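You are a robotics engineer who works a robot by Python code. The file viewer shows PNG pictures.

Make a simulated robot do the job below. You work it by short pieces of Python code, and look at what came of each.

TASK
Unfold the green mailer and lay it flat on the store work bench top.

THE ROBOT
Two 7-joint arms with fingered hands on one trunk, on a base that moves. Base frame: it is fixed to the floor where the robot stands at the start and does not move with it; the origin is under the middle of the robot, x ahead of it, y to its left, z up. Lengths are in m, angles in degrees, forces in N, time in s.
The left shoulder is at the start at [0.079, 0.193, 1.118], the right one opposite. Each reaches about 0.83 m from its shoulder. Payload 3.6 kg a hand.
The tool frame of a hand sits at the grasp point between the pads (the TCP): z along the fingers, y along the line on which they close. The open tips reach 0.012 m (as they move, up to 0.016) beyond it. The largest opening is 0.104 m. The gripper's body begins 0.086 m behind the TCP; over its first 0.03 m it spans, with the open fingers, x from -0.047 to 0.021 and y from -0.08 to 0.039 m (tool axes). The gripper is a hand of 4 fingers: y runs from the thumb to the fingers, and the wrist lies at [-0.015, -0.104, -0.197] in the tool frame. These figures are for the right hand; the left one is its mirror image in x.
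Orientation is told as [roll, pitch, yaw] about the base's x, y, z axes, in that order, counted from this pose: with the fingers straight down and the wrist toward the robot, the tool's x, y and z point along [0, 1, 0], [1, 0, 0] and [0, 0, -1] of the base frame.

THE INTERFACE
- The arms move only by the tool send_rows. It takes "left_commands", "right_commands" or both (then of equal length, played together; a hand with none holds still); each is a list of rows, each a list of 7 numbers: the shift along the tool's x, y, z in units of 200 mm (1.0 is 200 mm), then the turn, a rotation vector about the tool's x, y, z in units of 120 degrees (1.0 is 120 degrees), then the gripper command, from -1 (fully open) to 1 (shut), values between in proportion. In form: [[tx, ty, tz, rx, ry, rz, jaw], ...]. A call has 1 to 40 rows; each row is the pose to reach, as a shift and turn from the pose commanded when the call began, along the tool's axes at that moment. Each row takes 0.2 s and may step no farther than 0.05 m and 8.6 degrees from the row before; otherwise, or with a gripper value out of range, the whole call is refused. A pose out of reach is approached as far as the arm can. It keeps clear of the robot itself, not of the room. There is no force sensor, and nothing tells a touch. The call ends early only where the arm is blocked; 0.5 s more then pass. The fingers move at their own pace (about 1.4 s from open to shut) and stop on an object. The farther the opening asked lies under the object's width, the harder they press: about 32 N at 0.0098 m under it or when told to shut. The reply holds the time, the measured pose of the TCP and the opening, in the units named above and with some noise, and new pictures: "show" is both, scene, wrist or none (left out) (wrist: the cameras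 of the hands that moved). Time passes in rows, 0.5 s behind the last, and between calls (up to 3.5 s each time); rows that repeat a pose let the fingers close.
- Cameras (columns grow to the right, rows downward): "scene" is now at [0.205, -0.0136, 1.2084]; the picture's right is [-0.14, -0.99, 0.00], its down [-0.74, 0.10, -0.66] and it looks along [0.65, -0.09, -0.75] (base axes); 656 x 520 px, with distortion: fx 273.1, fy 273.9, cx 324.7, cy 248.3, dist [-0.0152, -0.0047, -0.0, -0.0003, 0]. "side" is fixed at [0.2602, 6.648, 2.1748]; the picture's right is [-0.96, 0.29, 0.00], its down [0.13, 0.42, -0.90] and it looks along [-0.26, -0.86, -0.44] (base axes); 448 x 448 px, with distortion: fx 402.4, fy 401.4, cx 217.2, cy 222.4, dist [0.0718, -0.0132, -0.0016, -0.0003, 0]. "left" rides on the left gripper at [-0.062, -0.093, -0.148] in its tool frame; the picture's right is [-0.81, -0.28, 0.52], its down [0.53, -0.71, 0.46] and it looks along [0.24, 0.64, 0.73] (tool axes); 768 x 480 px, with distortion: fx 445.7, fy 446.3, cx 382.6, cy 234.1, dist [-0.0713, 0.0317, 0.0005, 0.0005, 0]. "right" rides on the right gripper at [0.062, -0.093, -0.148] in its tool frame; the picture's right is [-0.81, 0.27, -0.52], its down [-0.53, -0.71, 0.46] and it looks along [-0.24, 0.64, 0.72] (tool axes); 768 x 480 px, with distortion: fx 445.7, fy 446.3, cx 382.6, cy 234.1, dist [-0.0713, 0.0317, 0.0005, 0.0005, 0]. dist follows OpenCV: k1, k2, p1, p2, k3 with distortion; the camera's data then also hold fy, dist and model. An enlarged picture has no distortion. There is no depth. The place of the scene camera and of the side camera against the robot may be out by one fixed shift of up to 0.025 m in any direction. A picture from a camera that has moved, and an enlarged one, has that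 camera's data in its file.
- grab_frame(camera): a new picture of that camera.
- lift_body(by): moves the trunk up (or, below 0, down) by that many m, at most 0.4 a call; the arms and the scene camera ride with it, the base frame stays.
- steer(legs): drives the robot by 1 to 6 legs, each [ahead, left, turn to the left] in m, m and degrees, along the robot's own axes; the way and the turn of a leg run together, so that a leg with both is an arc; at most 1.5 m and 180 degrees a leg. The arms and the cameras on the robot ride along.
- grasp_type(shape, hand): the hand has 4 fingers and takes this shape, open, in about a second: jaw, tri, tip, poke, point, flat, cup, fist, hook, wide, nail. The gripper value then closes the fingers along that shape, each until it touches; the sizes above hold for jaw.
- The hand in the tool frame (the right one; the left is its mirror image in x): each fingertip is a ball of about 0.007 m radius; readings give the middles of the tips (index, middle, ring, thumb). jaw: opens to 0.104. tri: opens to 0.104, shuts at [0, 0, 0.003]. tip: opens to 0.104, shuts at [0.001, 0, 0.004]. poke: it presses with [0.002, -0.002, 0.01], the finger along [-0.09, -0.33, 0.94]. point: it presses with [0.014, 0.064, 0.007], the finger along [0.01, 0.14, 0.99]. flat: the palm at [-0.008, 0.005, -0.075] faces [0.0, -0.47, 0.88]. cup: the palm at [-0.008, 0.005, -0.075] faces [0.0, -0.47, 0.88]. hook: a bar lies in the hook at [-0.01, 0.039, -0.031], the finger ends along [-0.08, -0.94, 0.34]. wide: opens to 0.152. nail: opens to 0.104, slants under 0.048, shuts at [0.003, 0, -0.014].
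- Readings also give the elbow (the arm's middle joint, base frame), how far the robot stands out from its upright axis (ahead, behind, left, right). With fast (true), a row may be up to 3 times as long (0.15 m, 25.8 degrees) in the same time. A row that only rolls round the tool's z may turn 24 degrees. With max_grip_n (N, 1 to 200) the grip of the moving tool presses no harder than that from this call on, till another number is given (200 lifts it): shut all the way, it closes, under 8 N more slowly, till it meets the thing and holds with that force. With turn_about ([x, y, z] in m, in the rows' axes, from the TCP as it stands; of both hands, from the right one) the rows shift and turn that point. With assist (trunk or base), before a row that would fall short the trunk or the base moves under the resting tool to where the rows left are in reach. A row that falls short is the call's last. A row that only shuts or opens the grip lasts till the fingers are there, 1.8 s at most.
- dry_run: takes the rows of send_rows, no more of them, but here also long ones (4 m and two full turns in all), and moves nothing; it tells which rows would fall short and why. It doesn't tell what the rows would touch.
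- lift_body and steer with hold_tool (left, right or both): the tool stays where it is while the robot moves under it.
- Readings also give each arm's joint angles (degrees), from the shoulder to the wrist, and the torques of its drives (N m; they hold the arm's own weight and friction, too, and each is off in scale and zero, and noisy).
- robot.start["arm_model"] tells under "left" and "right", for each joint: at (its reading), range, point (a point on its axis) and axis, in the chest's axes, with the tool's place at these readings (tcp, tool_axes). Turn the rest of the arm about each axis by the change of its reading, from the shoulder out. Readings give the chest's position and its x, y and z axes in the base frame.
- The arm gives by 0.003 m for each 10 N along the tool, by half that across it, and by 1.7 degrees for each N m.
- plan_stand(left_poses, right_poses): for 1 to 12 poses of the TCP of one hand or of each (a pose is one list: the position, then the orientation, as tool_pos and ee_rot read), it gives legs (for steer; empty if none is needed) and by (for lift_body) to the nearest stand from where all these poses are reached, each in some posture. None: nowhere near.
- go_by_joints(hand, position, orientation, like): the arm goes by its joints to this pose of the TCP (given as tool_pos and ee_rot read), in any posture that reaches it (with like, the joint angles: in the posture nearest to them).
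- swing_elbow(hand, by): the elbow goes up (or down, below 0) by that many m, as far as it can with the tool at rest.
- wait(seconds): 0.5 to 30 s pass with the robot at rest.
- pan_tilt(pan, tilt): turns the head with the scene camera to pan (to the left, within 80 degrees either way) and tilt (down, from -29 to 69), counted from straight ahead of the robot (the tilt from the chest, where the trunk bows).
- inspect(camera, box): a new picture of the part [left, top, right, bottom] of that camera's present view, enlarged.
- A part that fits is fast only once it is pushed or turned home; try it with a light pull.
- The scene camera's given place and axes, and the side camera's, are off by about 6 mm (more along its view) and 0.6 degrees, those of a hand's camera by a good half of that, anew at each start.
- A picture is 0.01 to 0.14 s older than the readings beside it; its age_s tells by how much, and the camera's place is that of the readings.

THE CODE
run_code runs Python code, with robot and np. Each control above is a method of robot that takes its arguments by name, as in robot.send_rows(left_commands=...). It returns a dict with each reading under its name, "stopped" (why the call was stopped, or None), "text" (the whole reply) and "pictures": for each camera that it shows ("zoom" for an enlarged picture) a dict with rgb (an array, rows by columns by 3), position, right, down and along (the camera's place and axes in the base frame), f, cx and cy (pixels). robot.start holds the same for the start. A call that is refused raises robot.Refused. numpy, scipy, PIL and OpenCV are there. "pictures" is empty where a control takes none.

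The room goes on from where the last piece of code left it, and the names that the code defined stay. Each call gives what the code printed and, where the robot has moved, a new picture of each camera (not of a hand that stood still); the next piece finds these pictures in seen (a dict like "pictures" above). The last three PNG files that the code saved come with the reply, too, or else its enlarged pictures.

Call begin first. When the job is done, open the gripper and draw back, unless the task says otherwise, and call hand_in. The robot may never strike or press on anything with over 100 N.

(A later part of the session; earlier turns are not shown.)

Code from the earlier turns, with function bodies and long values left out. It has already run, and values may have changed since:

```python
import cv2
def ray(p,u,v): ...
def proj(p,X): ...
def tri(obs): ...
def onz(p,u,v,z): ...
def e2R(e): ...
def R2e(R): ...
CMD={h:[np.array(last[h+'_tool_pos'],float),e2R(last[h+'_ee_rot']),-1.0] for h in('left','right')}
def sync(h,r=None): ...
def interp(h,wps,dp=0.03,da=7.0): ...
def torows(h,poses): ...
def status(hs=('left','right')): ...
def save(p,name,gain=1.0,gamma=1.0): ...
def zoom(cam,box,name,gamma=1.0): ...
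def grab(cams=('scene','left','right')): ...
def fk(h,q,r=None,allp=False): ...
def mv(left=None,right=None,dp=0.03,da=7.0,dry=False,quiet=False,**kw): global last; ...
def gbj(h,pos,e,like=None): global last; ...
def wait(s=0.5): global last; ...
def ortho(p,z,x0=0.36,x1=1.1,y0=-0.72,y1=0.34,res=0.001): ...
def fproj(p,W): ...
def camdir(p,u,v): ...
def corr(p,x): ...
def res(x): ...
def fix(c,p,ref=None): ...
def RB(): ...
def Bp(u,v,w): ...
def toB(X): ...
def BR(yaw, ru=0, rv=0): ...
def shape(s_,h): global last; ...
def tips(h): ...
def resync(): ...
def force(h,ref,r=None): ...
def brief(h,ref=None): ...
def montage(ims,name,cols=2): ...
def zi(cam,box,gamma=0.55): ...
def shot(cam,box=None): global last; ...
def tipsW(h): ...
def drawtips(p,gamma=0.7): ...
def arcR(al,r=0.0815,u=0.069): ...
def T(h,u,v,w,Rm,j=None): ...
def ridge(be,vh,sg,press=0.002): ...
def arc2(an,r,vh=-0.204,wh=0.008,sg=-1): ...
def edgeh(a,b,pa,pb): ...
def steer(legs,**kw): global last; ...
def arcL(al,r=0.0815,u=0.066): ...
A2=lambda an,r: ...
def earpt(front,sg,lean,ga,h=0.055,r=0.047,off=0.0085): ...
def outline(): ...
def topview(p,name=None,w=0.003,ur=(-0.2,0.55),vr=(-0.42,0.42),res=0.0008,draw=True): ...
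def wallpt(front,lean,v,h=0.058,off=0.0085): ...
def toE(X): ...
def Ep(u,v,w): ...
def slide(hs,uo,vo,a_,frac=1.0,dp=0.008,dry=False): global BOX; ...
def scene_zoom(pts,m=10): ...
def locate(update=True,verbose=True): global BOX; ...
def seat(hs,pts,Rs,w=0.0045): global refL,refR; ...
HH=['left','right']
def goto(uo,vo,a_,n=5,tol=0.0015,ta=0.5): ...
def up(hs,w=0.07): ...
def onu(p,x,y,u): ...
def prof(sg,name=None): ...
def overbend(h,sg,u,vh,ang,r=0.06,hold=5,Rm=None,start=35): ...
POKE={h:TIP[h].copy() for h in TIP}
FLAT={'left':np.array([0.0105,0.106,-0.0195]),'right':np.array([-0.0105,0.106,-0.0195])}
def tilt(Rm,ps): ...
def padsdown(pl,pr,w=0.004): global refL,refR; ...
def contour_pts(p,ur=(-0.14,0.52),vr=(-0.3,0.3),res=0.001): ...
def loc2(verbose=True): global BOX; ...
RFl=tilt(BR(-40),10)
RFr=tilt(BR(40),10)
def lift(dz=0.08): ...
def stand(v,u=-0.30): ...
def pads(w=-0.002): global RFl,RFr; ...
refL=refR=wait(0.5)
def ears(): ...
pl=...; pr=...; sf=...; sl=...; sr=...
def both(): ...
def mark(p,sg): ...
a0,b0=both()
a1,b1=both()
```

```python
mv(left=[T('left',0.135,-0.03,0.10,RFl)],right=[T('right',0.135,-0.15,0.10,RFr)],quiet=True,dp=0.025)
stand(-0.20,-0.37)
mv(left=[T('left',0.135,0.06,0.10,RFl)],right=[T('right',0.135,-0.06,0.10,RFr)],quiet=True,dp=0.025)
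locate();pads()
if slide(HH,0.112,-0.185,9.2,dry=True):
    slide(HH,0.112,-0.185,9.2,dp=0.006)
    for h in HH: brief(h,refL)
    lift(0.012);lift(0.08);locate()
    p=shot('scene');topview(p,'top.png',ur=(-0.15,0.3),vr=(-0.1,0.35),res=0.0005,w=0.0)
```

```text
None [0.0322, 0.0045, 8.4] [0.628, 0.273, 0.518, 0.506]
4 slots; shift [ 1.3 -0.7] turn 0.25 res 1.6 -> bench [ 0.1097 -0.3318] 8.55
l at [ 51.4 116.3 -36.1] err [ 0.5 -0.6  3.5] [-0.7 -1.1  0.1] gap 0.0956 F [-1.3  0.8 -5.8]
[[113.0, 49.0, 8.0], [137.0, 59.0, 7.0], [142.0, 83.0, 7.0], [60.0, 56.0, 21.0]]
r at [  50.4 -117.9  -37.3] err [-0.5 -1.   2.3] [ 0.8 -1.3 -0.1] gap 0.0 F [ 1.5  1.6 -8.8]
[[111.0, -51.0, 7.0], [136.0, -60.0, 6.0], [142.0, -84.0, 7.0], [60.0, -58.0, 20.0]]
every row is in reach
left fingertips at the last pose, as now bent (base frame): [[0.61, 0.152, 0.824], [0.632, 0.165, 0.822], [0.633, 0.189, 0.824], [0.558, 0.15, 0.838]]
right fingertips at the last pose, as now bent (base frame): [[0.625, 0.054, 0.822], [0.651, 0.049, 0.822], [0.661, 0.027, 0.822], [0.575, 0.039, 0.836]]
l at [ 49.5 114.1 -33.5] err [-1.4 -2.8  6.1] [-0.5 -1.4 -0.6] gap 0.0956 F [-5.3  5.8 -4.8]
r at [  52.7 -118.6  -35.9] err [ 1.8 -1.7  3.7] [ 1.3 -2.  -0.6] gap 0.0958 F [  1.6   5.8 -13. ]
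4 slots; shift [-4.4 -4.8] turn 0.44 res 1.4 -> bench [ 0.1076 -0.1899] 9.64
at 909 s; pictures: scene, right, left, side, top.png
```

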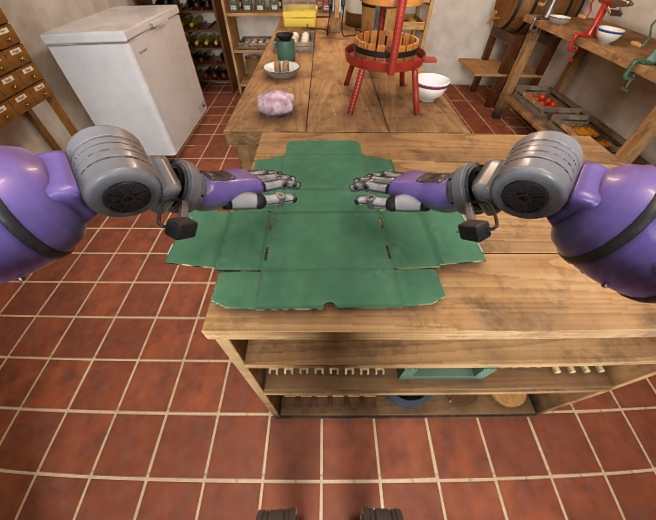

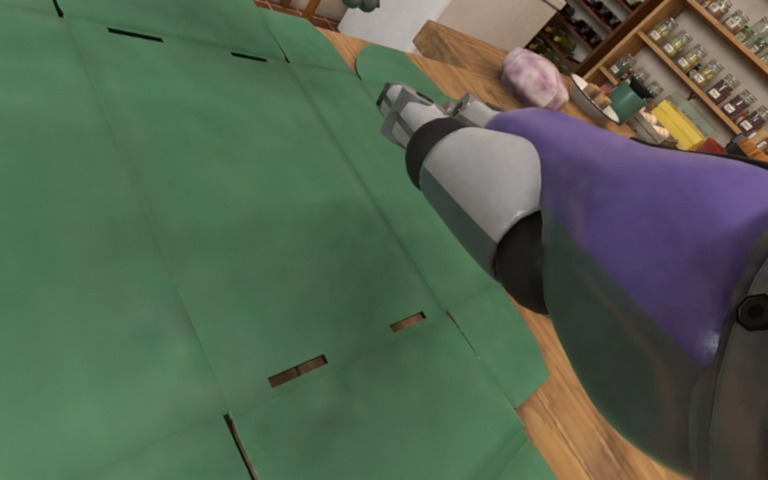

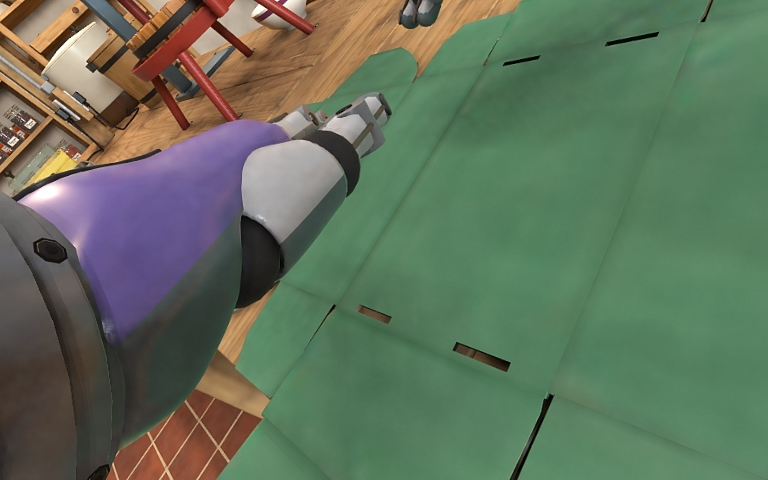

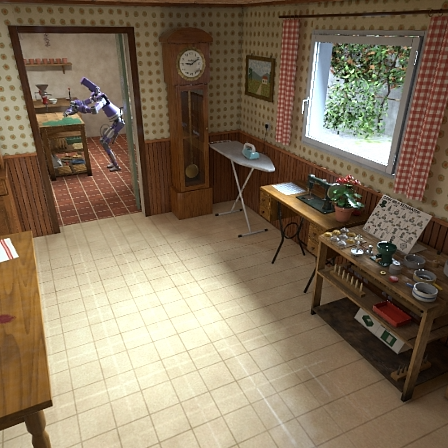

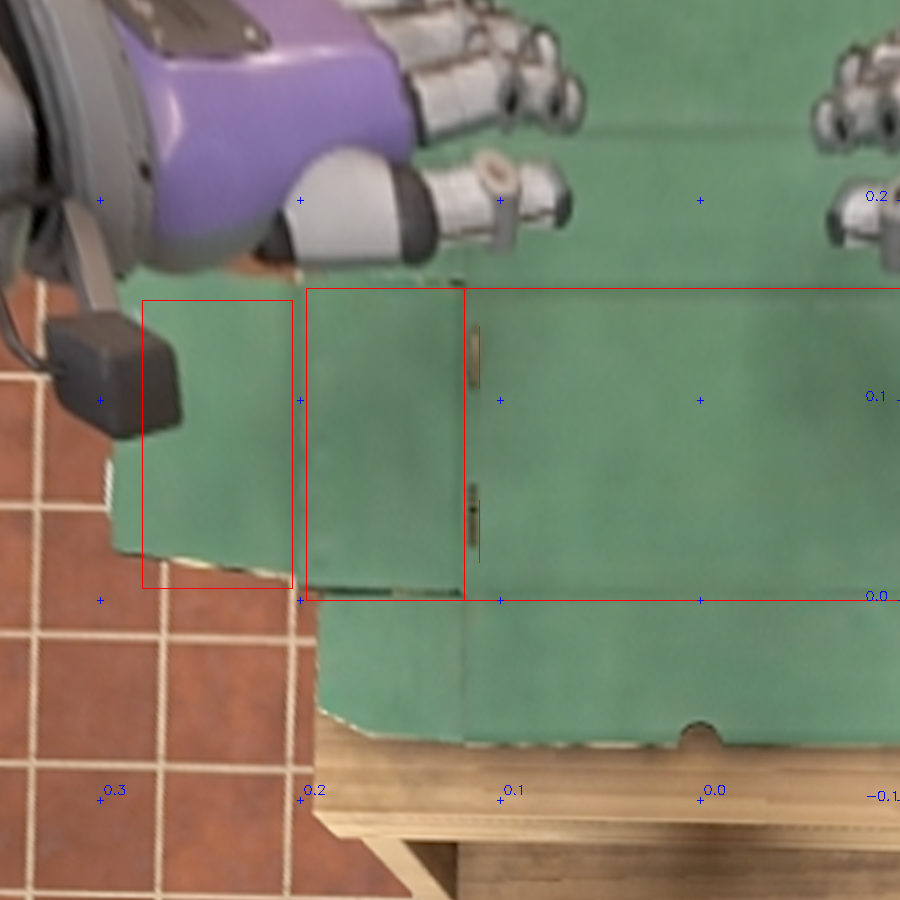

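```python
mv(left=[T('left',0.13,0.22,0.13,BR(-30))],quiet=True,dp=0.025)
shape('poke','left');TIP={'left':POKE['left'],'right':FLAT['right']}
Rl=BR(-30)
ok=mv(left=[T('left',0.078,0.26,0.07,Rl),T('left',0.078,0.255,-0.008,Rl)],right=[T('right',0.095,0.10,0.08,RFr),T('right',0.095,0.10,0.0,RFr)],dry=True)
if ok:
    mv(left=[T('left',0.078,0.26,0.09,Rl)],right=[T('right',0.095,0.10,0.08,RFr),T('right',0.095,0.10,0.028,RFr)],quiet=True,dp=0.02);refR=wait(0.5)
    mv(right=[T('right',0.095,0.10,0.012,RFr),T('right',0.095,0.10,0.0,RFr)],quiet=True,dp=0.004);brief('right',refR)
    a0,_=both()
    im=overbend('left',1,0.078,0.2,15,r=0.06,hold=6,Rm=Rl,start=25)
    a1,_=both();wait(20);a2,_=both()
    montage([mark(a0,1),mark(a1,1),mark(a2,1),im],'a.png',2)
```

```text
left poke [[-0.0013, 0.0074, 0.0056], [0.0089, -0.0029, -0.0419], [0.0249, -0.0073, -0.0511], [-0.0101, 0.0004, -0.0385]]
every row is in reach
left fingertips at the last pose, as now bent (base frame): [[0.544, 0.343, 0.812], [0.538, 0.357, 0.859], [0.54, 0.373, 0.868], [0.536, 0.337, 0.856]]
right fingertips at the last pose, as now bent (base frame): [[0.555, 0.201, 0.823], [0.579, 0.194, 0.819], [0.59, 0.172, 0.823], [0.506, 0.187, 0.838]]
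r at [  9.8  43.6 -35.7] err [ 0.  -1.1  1.9] [ 0.6 -0.9  0. ] gap 0.0 F [-0.4  0.2 -4. ]
l at [ 80.  262.7  -1.8] err [ 0.3 -0.5  1. ] [ 0.1 -0.2  0.2] gap 0.0 F [ 0.1 -0.5 -0.9]
at 950 s; pictures: scene, right, left, side, a.png
```

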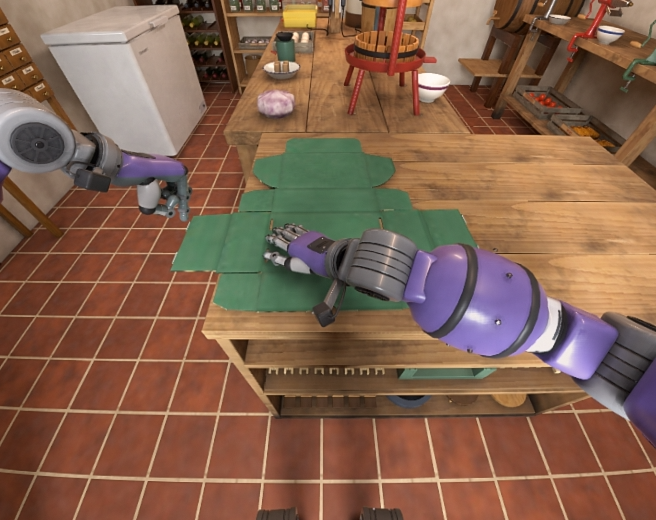

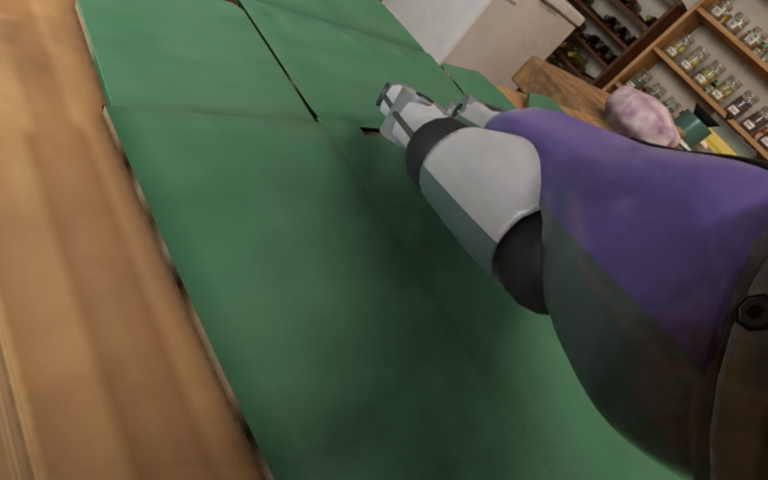

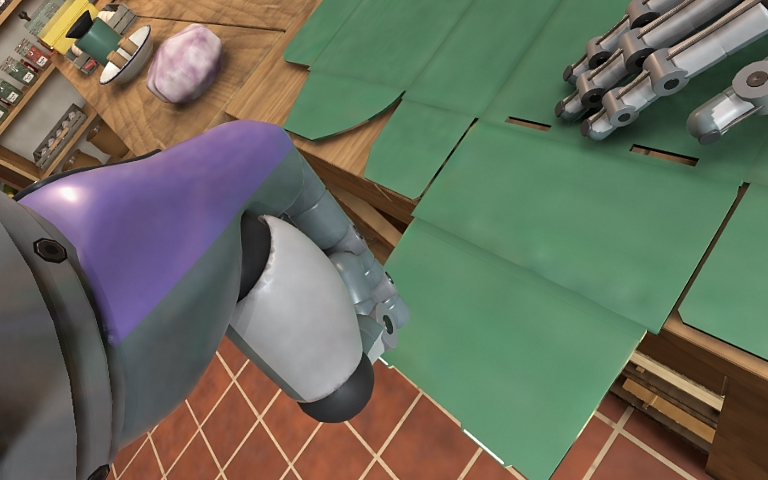

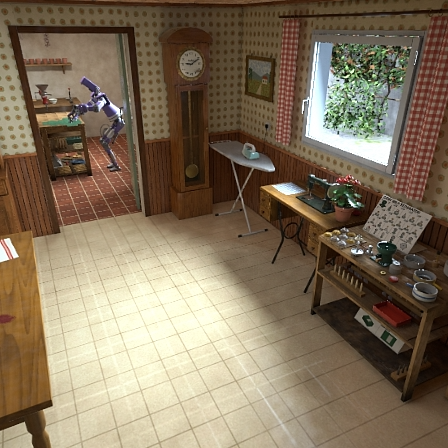

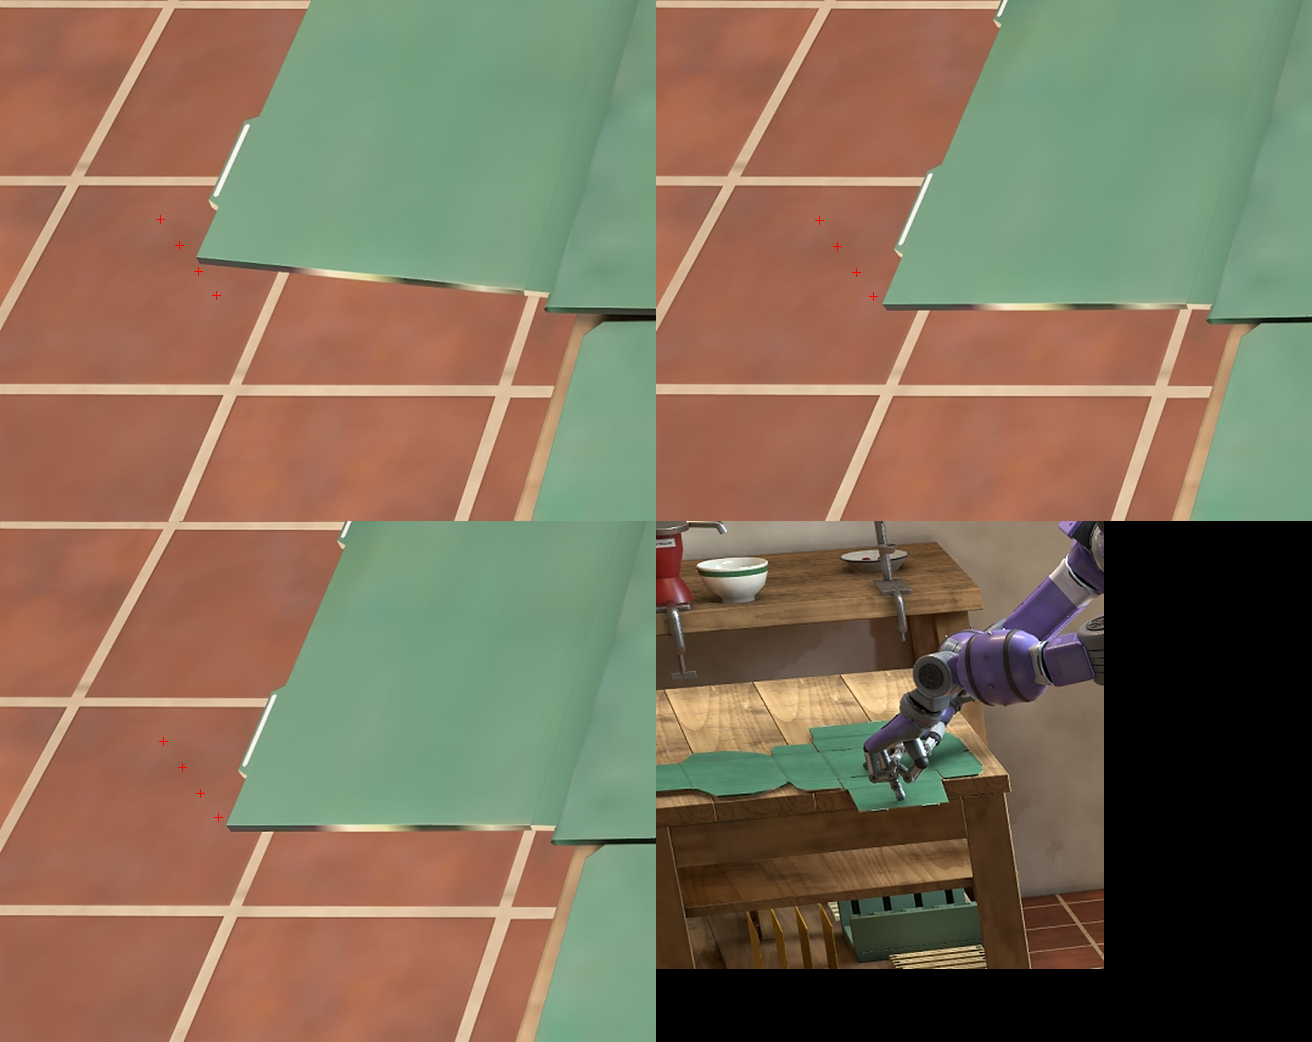

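```python
mv(left=[T('left',0.10,0.22,0.13,Rl)],right=[(CMD['right'][0]+[0,0,0.012],None),(CMD['right'][0]+[0,0,0.08],None)],quiet=True,dp=0.02)
mv(right=[T('right',0.135,-0.06,0.10,RFr)],quiet=True,dp=0.025)
shape('flat','left');TIP=dict(FLAT)
mv(left=[T('left',0.135,0.06,0.10,RFl)],quiet=True,dp=0.025)
locate();pads()
if slide(HH,0.112,-0.34,8.0,dry=True):
    slide(HH,0.112,-0.34,8.0,dp=0.006)
    for h in HH: brief(h,refL)
    lift(0.012);lift(0.08);locate()
    a,b=both();montage([mark(a,1),mark(b,-1)],'a.png',2)
```

```text
left flat [[-0.0115, 0.0961, -0.0222], [0.0094, 0.1026, -0.0169], [0.0325, 0.0918, -0.0182], [-0.0441, 0.0547, -0.0475]]
4 slots; shift [-1.5 -1.4] turn 0.29 res 1.0 -> bench [ 0.1061 -0.1913] 9.93
l at [ 51.2 114.8 -34.5] err [ 0.4 -2.1  5.1] [-1.  -1.1  0.1] gap 0.0 F [-1.1  0.4 -5.7]
[[112.0, 48.0, 7.0], [136.0, 58.0, 8.0], [143.0, 82.0, 9.0], [60.0, 53.0, 23.0]]
r at [  51.  -117.4  -37.2] err [ 0.1 -0.5  2.4] [ 1.  -1.3 -0.2] gap 0.0959 F [-0.3  1.  -6.7]
[[113.0, -52.0, 8.0], [137.0, -61.0, 6.0], [143.0, -84.0, 7.0], [60.0, -58.0, 20.0]]
every row is in reach
left fingertips at the last pose, as now bent (base frame): [[0.634, -0.003, 0.822], [0.656, 0.009, 0.821], [0.659, 0.033, 0.822], [0.582, -0.006, 0.838]]
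right fingertips at the last pose, as now bent (base frame): [[0.648, -0.102, 0.822], [0.673, -0.108, 0.82], [0.682, -0.13, 0.822], [0.597, -0.115, 0.836]]
l at [ 52.8 117.6 -33.2] err [1.9 0.7 6.4] [-1.5 -1.8  0.7] gap 0.0 F [-4.9  1.8 -6.9]
r at [  53.4 -113.3  -34.9] err [2.5 3.5 4.7] [ 0.9 -1.8  0.5] gap 0.0002 F [-5.5 -6.6 -4.1]
3 slots; shift [-2.8 -3.8] turn 0.87 res 1.1 -> bench [ 0.1091 -0.3437] 8.87
at 969 s; pictures: scene, right, left, side, a.png
```

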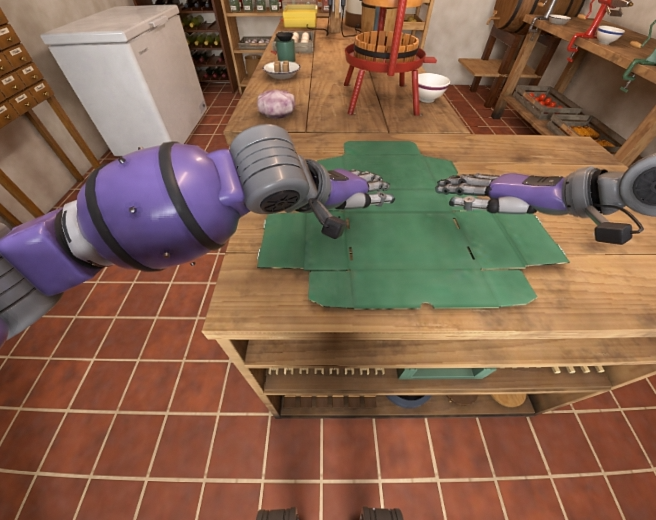

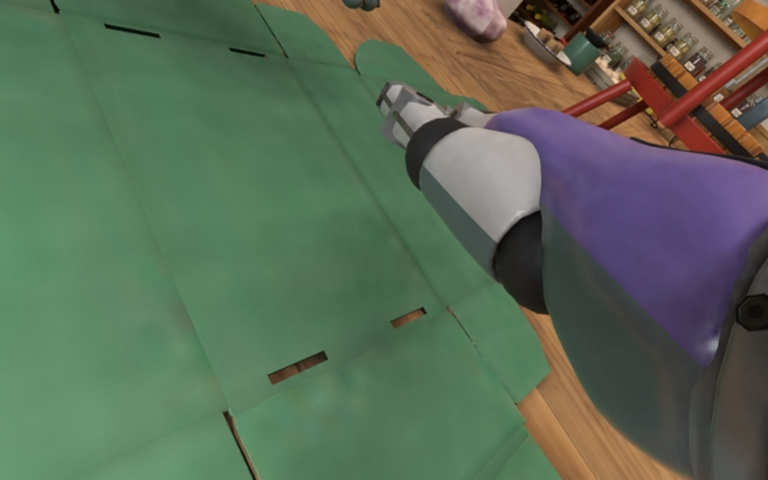

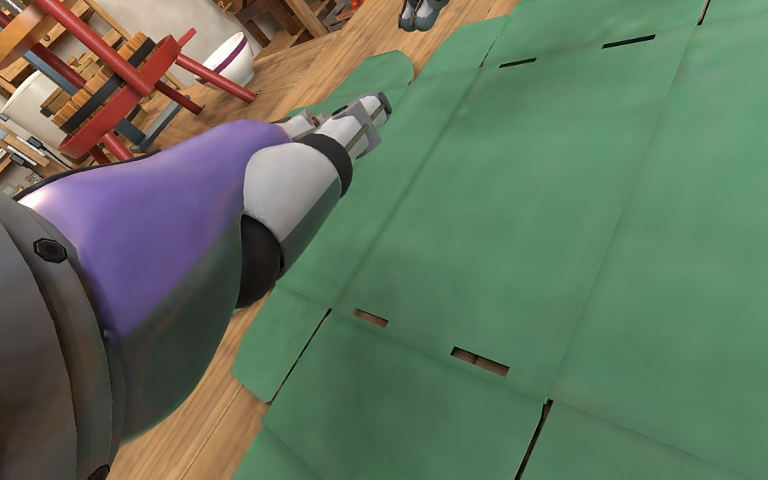

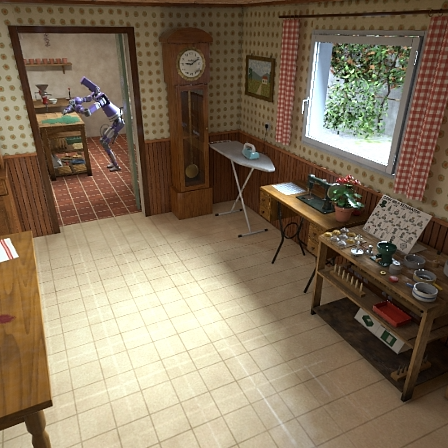

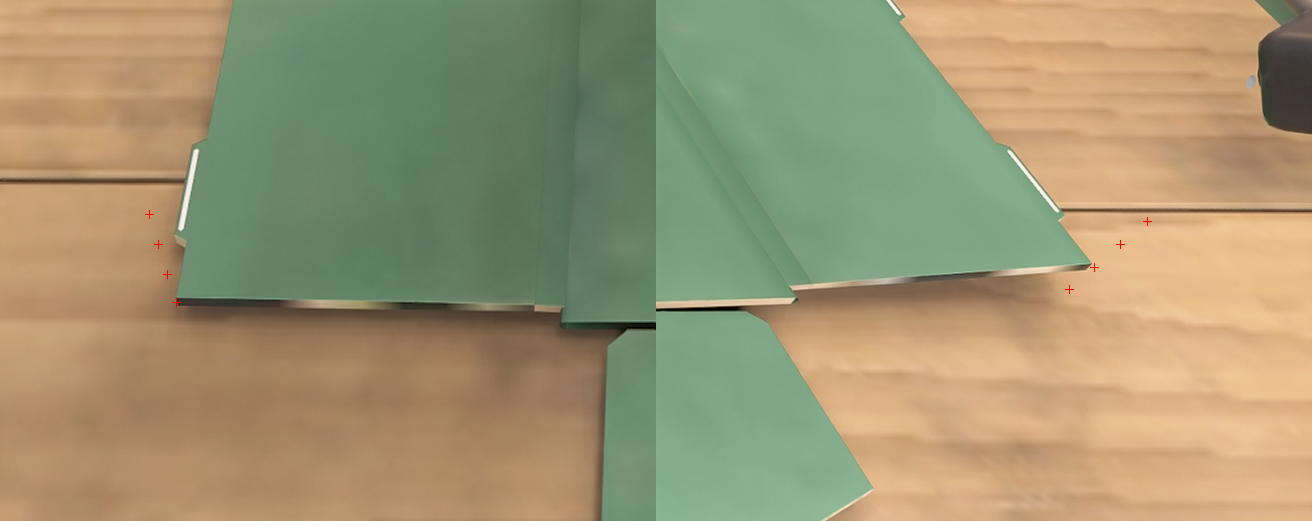

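```python
mv(left=[T('left',0.135,0.20,0.10,RFl)],right=[T('right',0.135,0.08,0.10,RFr)],quiet=True,dp=0.025)
stand(-0.47,-0.37)
mv(left=[T('left',0.135,0.06,0.10,RFl)],right=[T('right',0.135,-0.06,0.10,RFr)],quiet=True,dp=0.025)
locate();pads()
if slide(HH,0.112,-0.60,8.0,dry=True):
    slide(HH,0.112,-0.60,8.0,dp=0.006)
    for h in HH: brief(h,refL)
    lift(0.012);lift(0.08);locate()
    p=shot('scene');a,b=both();montage([mark(a,1),mark(b,-1)],'a.png',2)
```

```text
None [0.0665, -0.2669, 8.7] [0.637, 0.272, 0.505, 0.515]
4 slots; shift [-2.1 -0.4] turn -0.03 res 1.2 -> bench [ 0.1071 -0.3442] 8.84
l at [ 50.9 117.6 -35.1] err [0.  0.8 4.5] [-0.5 -1.2  0.2] gap 0.0 F [-1.9 -0.  -4.4]
[[114.0, 51.0, 8.0], [137.0, 61.0, 9.0], [141.0, 84.0, 9.0], [60.0, 56.0, 22.0]]
r at [  51.3 -116.7  -35.5] err [0.4 0.2 4.1] [ 0.6 -1.   0.1] gap 0.0002 F [-0.3  0.8 -5.9]
[[113.0, -49.0, 8.0], [137.0, -59.0, 7.0], [142.0, -83.0, 8.0], [60.0, -57.0, 22.0]]
every row is in reach
left fingertips at the last pose, as now bent (base frame): [[0.672, -0.259, 0.822], [0.695, -0.247, 0.821], [0.697, -0.222, 0.822], [0.62, -0.262, 0.837]]
right fingertips at the last pose, as now bent (base frame): [[0.686, -0.359, 0.823], [0.71, -0.366, 0.822], [0.72, -0.389, 0.823], [0.635, -0.373, 0.837]]
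l at [ 51.2 118.9 -34.3] err [0.3 2.1 5.3] [-1.2 -1.4  0.5] gap 0.096 F [-5.   1.8 -3.6]
r at [  53.6 -113.9  -33.8] err [2.7 3.  5.8] [ 0.6 -1.5  0.7] gap 0.0002 F [-7.5 -9.1  1. ]
4 slots; shift [-2.2  3.1] turn 1.45 res 1.2 -> bench [ 0.1098 -0.5968] 9.45
at 991 s; pictures: scene, right, left, side, a.png
```

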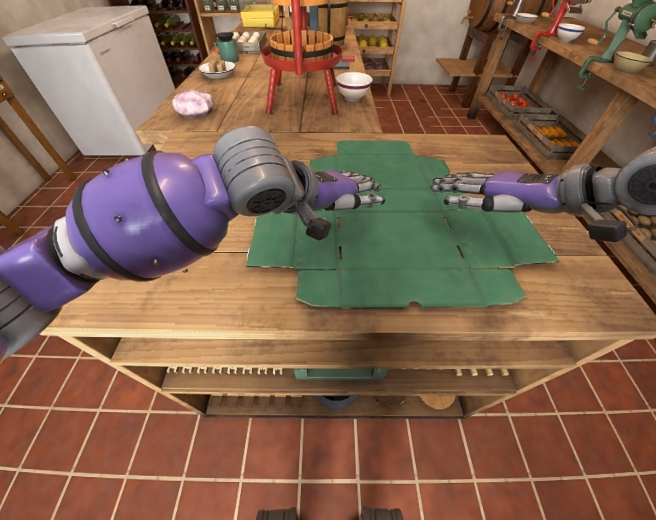

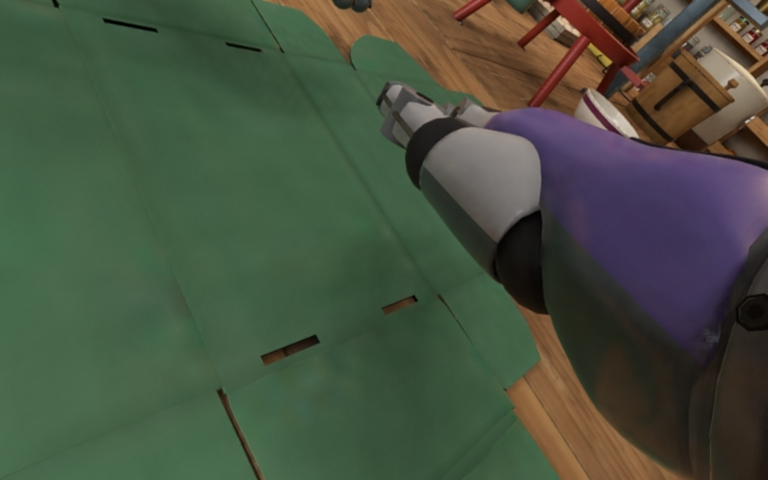

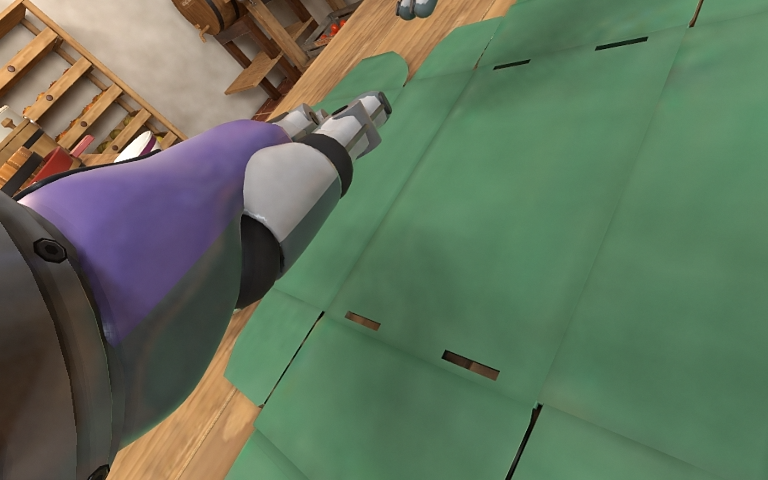

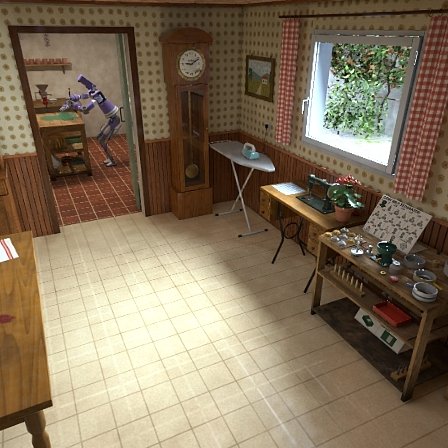

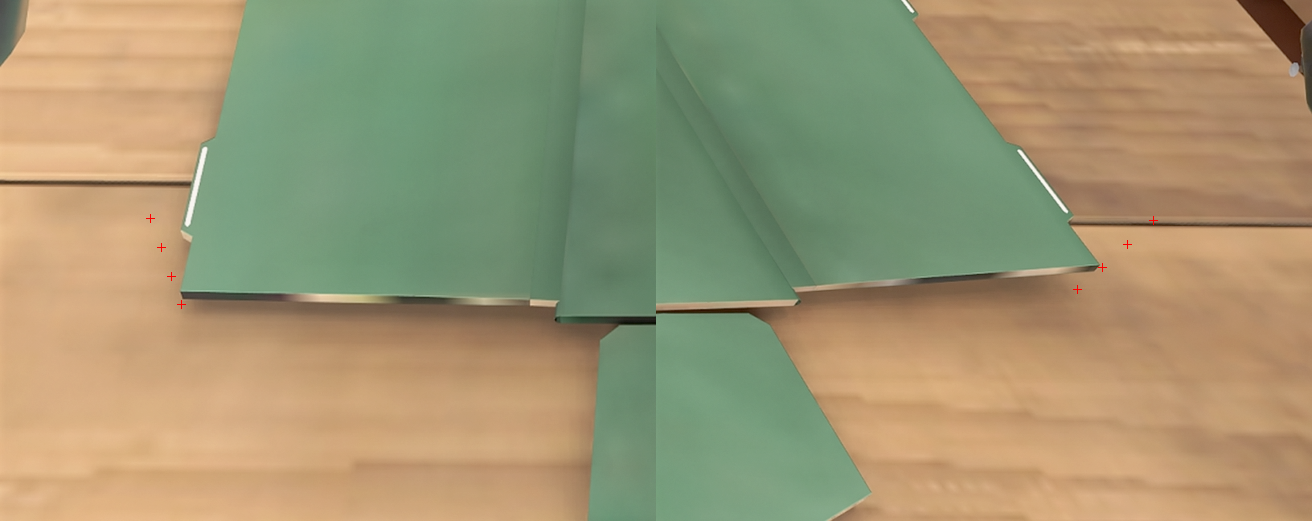

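```python
for z in(0.8,0.9):print(z,[np.round(toE(onz(p,u,v,z))[:2],2) for u,v in[(515,28),(600,80),(650,112)]])
print('shelf',[np.round(toE(onz(p,u,v,0.2))[:2],2) for u,v in[(500,130),(600,225),(650,280)]])
mv(left=[T('left',0.135,0.18,0.10,RFl)],right=[T('right',0.135,0.06,0.10,RFr)],quiet=True,dp=0.025)
stand(-0.72,-0.37)
mv(left=[T('left',0.135,0.06,0.10,RFl)],right=[T('right',0.135,-0.06,0.10,RFr)],quiet=True,dp=0.025)
locate()
```

```text
0.8 [array([ 2.27, -1.81]), array([ 1.21, -1.73]), array([ 0.88, -1.7 ])]
0.9 [array([ 1.67, -1.48]), array([ 0.88, -1.42]), array([ 0.62, -1.4 ])]
shelf [array([ 1.95, -1.85]), array([ 0.88, -1.96]), array([ 0.52, -1.97])]
None [0.1076, -0.5174, 8.2] [0.634, 0.273, 0.505, 0.517]
4 slots; shift [-1.1  0.1] turn -0.24 res 1.2 -> bench [ 0.1087 -0.5968] 9.21
at 998 s; pictures: scene, right, left, side, 1180_zoom.png
```

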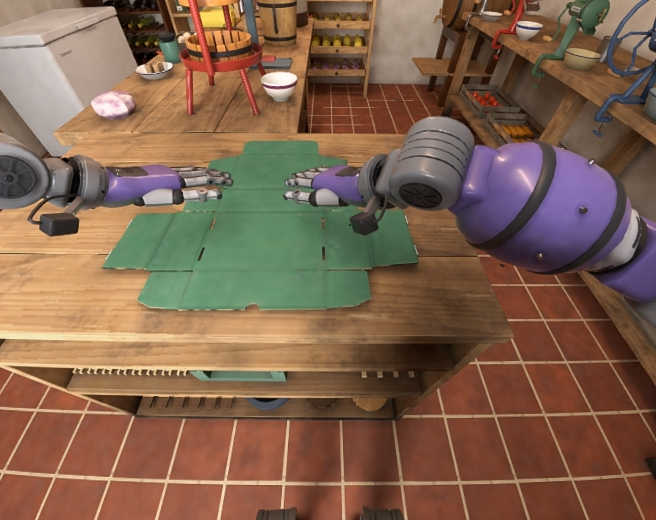

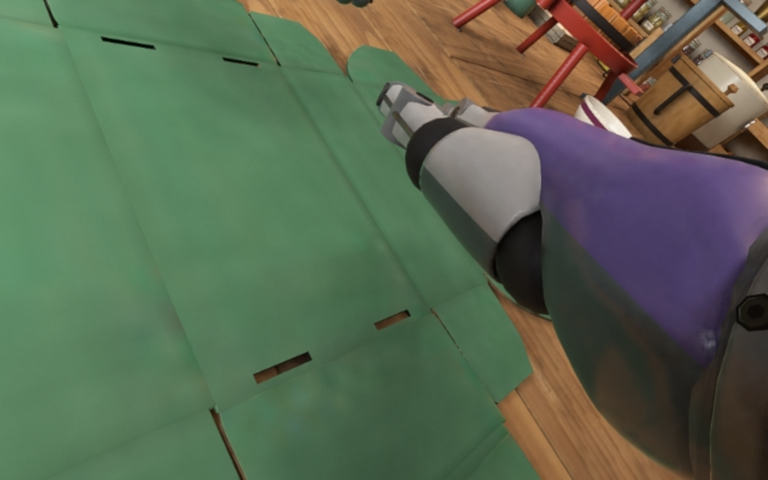

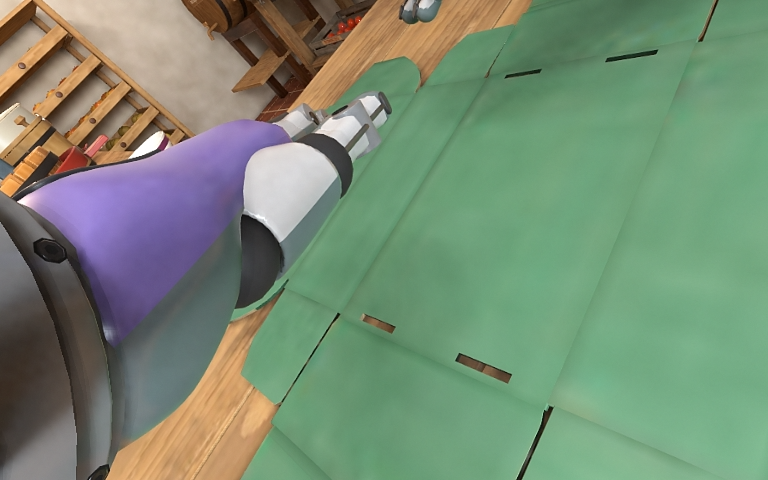

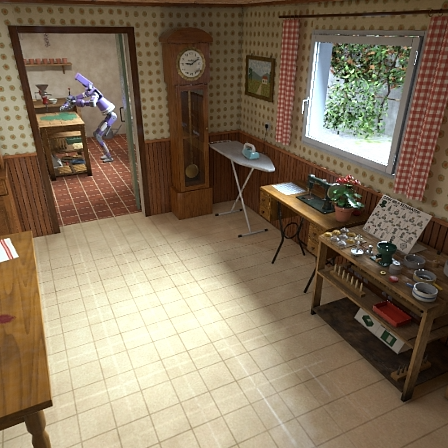

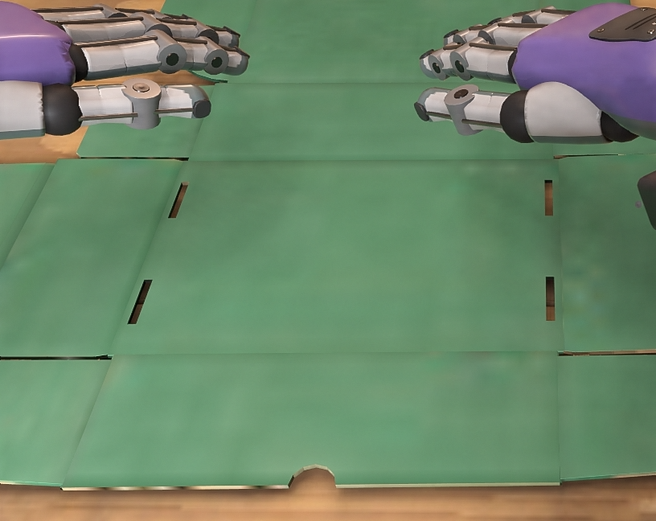

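```python
pads()
if slide(HH,0.112,-0.806,7.6,dry=True):
    slide(HH,0.112,-0.806,7.6,dp=0.006)
    for h in HH: brief(h,refL)
    lift(0.012);lift(0.08);locate()
    p=shot('scene');topview(p,'top.png',ur=(-0.15,0.3),vr=(-0.35,0.1),res=0.0005,w=0.0)
```

```text
l at [ 52.  115.3 -36.1] err [ 1.1 -1.5  3.5] [-0.6 -1.  -0.1] gap 0.0 F [-0.9 -0.2 -5.7]
[[114.0, 47.0, 8.0], [138.0, 58.0, 7.0], [143.0, 82.0, 9.0], [61.0, 54.0, 21.0]]
r at [  50.8 -117.7  -36. ] err [-0.1 -0.8  3.6] [ 0.6 -0.8 -0.2] gap 0.0002 F [-0.8  0.6 -5.2]
[[113.0, -51.0, 8.0], [137.0, -61.0, 7.0], [143.0, -84.0, 8.0], [61.0, -58.0, 21.0]]
every row is in reach
left fingertips at the last pose, as now bent (base frame): [[0.703, -0.466, 0.824], [0.725, -0.453, 0.822], [0.727, -0.428, 0.824], [0.65, -0.467, 0.838]]
right fingertips at the last pose, as now bent (base frame): [[0.715, -0.563, 0.824], [0.74, -0.57, 0.823], [0.75, -0.592, 0.824], [0.665, -0.577, 0.838]]
l at [ 51.3 116.9 -34.4] err [0.4 0.1 5.2] [-1.4 -1.4  0.4] gap 0.0 F [-4.1 -0.3 -5. ]
r at [  51.9 -114.1  -33.5] err [1.  2.8 6.1] [ 0.7 -1.8  0.5] gap 0.0002 F [-4.6 -6.2 -3.4]
4 slots; shift [-3.4  0.5] turn 2.12 res 1.3 -> bench [ 0.1086 -0.8054] 9.72
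at 1012 s; pictures: scene, right, left, side, top.png
```

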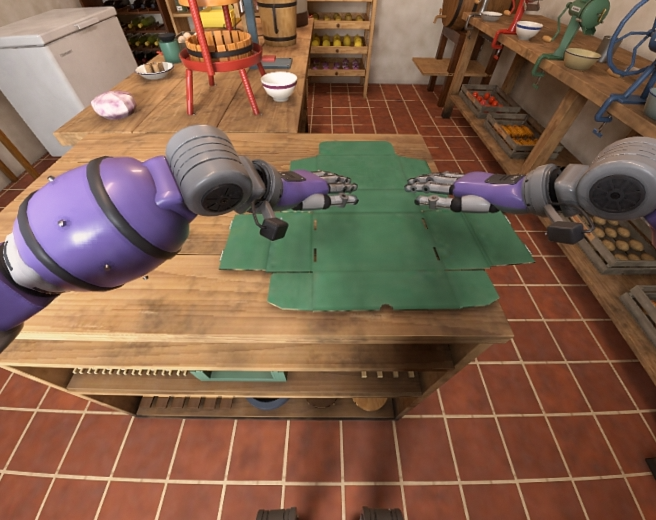

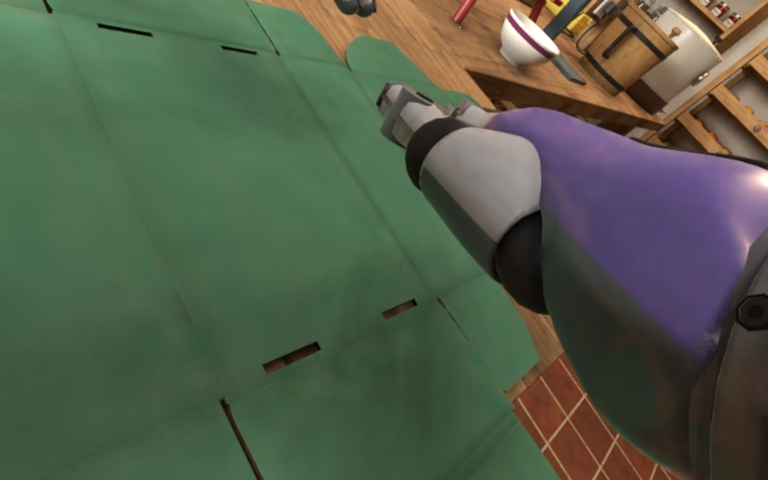

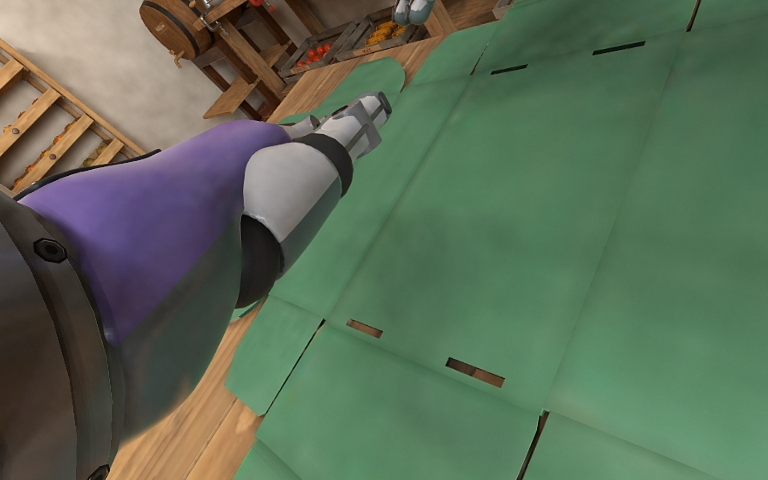

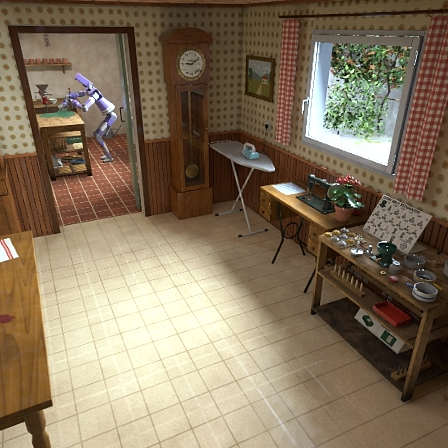

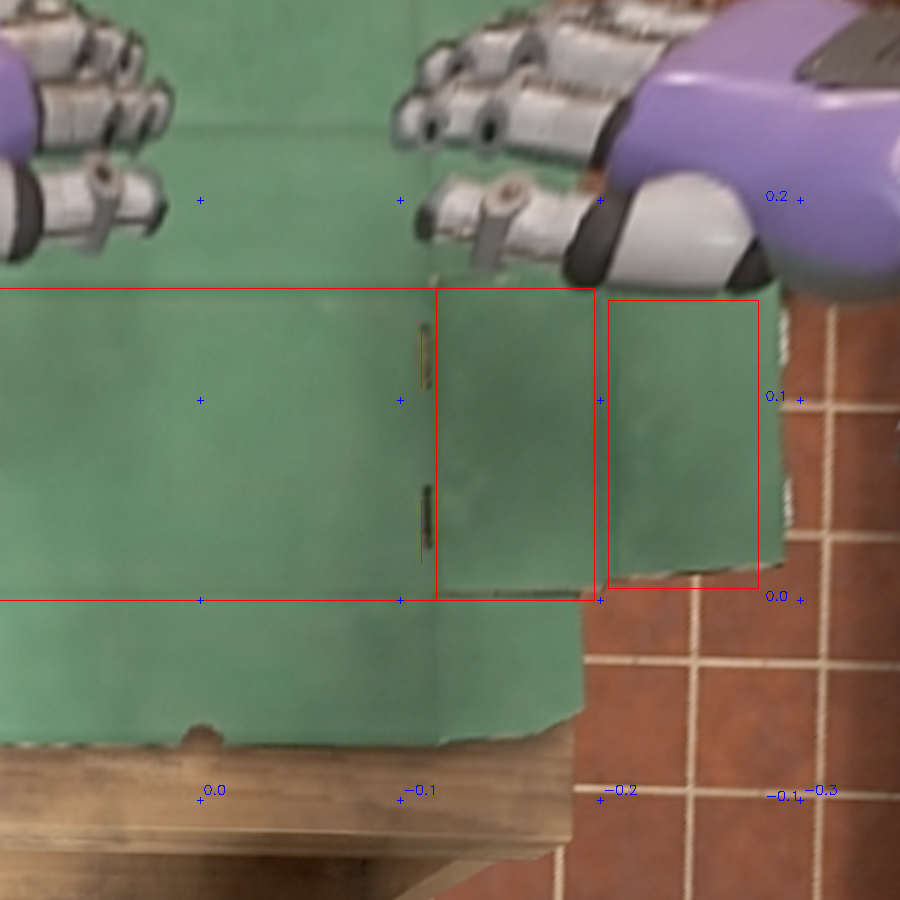

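```python
mv(right=[T('right',0.13,-0.18,0.13,BR(30))],quiet=True,dp=0.025)
shape('poke','right');TIP={'right':POKE['right'],'left':FLAT['left']}
Rr=BR(30)
ok=mv(right=[T('right',0.078,-0.26,0.09,Rr),T('right',0.078,-0.255,0.03,Rr),T('right',0.078,-0.255,-0.008,Rr)],left=[T('left',0.095,-0.07,0.08,RFl),T('left',0.095,-0.07,0.0,RFl)],dry=True)
if ok:
    mv(right=[T('right',0.078,-0.26,0.09,Rr)],left=[T('left',0.095,-0.07,0.08,RFl),T('left',0.095,-0.07,0.028,RFl)],quiet=True,dp=0.02);refL=wait(0.5)
    mv(left=[T('left',0.095,-0.07,0.012,RFl),T('left',0.095,-0.07,0.0,RFl)],quiet=True,dp=0.004);brief('left',refL)
    _,a0=both()
    im=overbend('right',-1,0.078,0.2,14,r=0.06,hold=6,Rm=Rr,start=25)
    _,a1=both();wait(10);_,a2=both()
    montage([mark(a0,-1),mark(a1,-1),mark(a2,-1),im],'a.png',2)
```

```text
right poke [[0.0008, 0.0061, 0.0056], [-0.0083, -0.003, -0.041], [-0.0257, -0.0066, -0.0519], [0.0122, 0.0015, -0.0367]]
every row is in reach
left fingertips at the last pose, as now bent (base frame): [[0.679, -0.597, 0.825], [0.699, -0.582, 0.821], [0.702, -0.56, 0.824], [0.627, -0.6, 0.84]]
right fingertips at the last pose, as now bent (base frame): [[0.719, -0.766, 0.811], [0.719, -0.779, 0.858], [0.726, -0.794, 0.869], [0.709, -0.761, 0.853]]
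l at [ 11.9 -13.9 -35.4] err [ 0.5 -1.5  2.2] [-0.6 -0.8 -0.2] gap 0.0 F [-0.7  0.5 -5.2]
r at [  79.8 -262.9   -1.9] err [ 0.   0.4 -0.1] [ 0.1 -0.3 -0. ] gap 0.0002 F [ 0.2 -0.1 -1. ]
at 1042 s; pictures: scene, right, left, side, a.png
```

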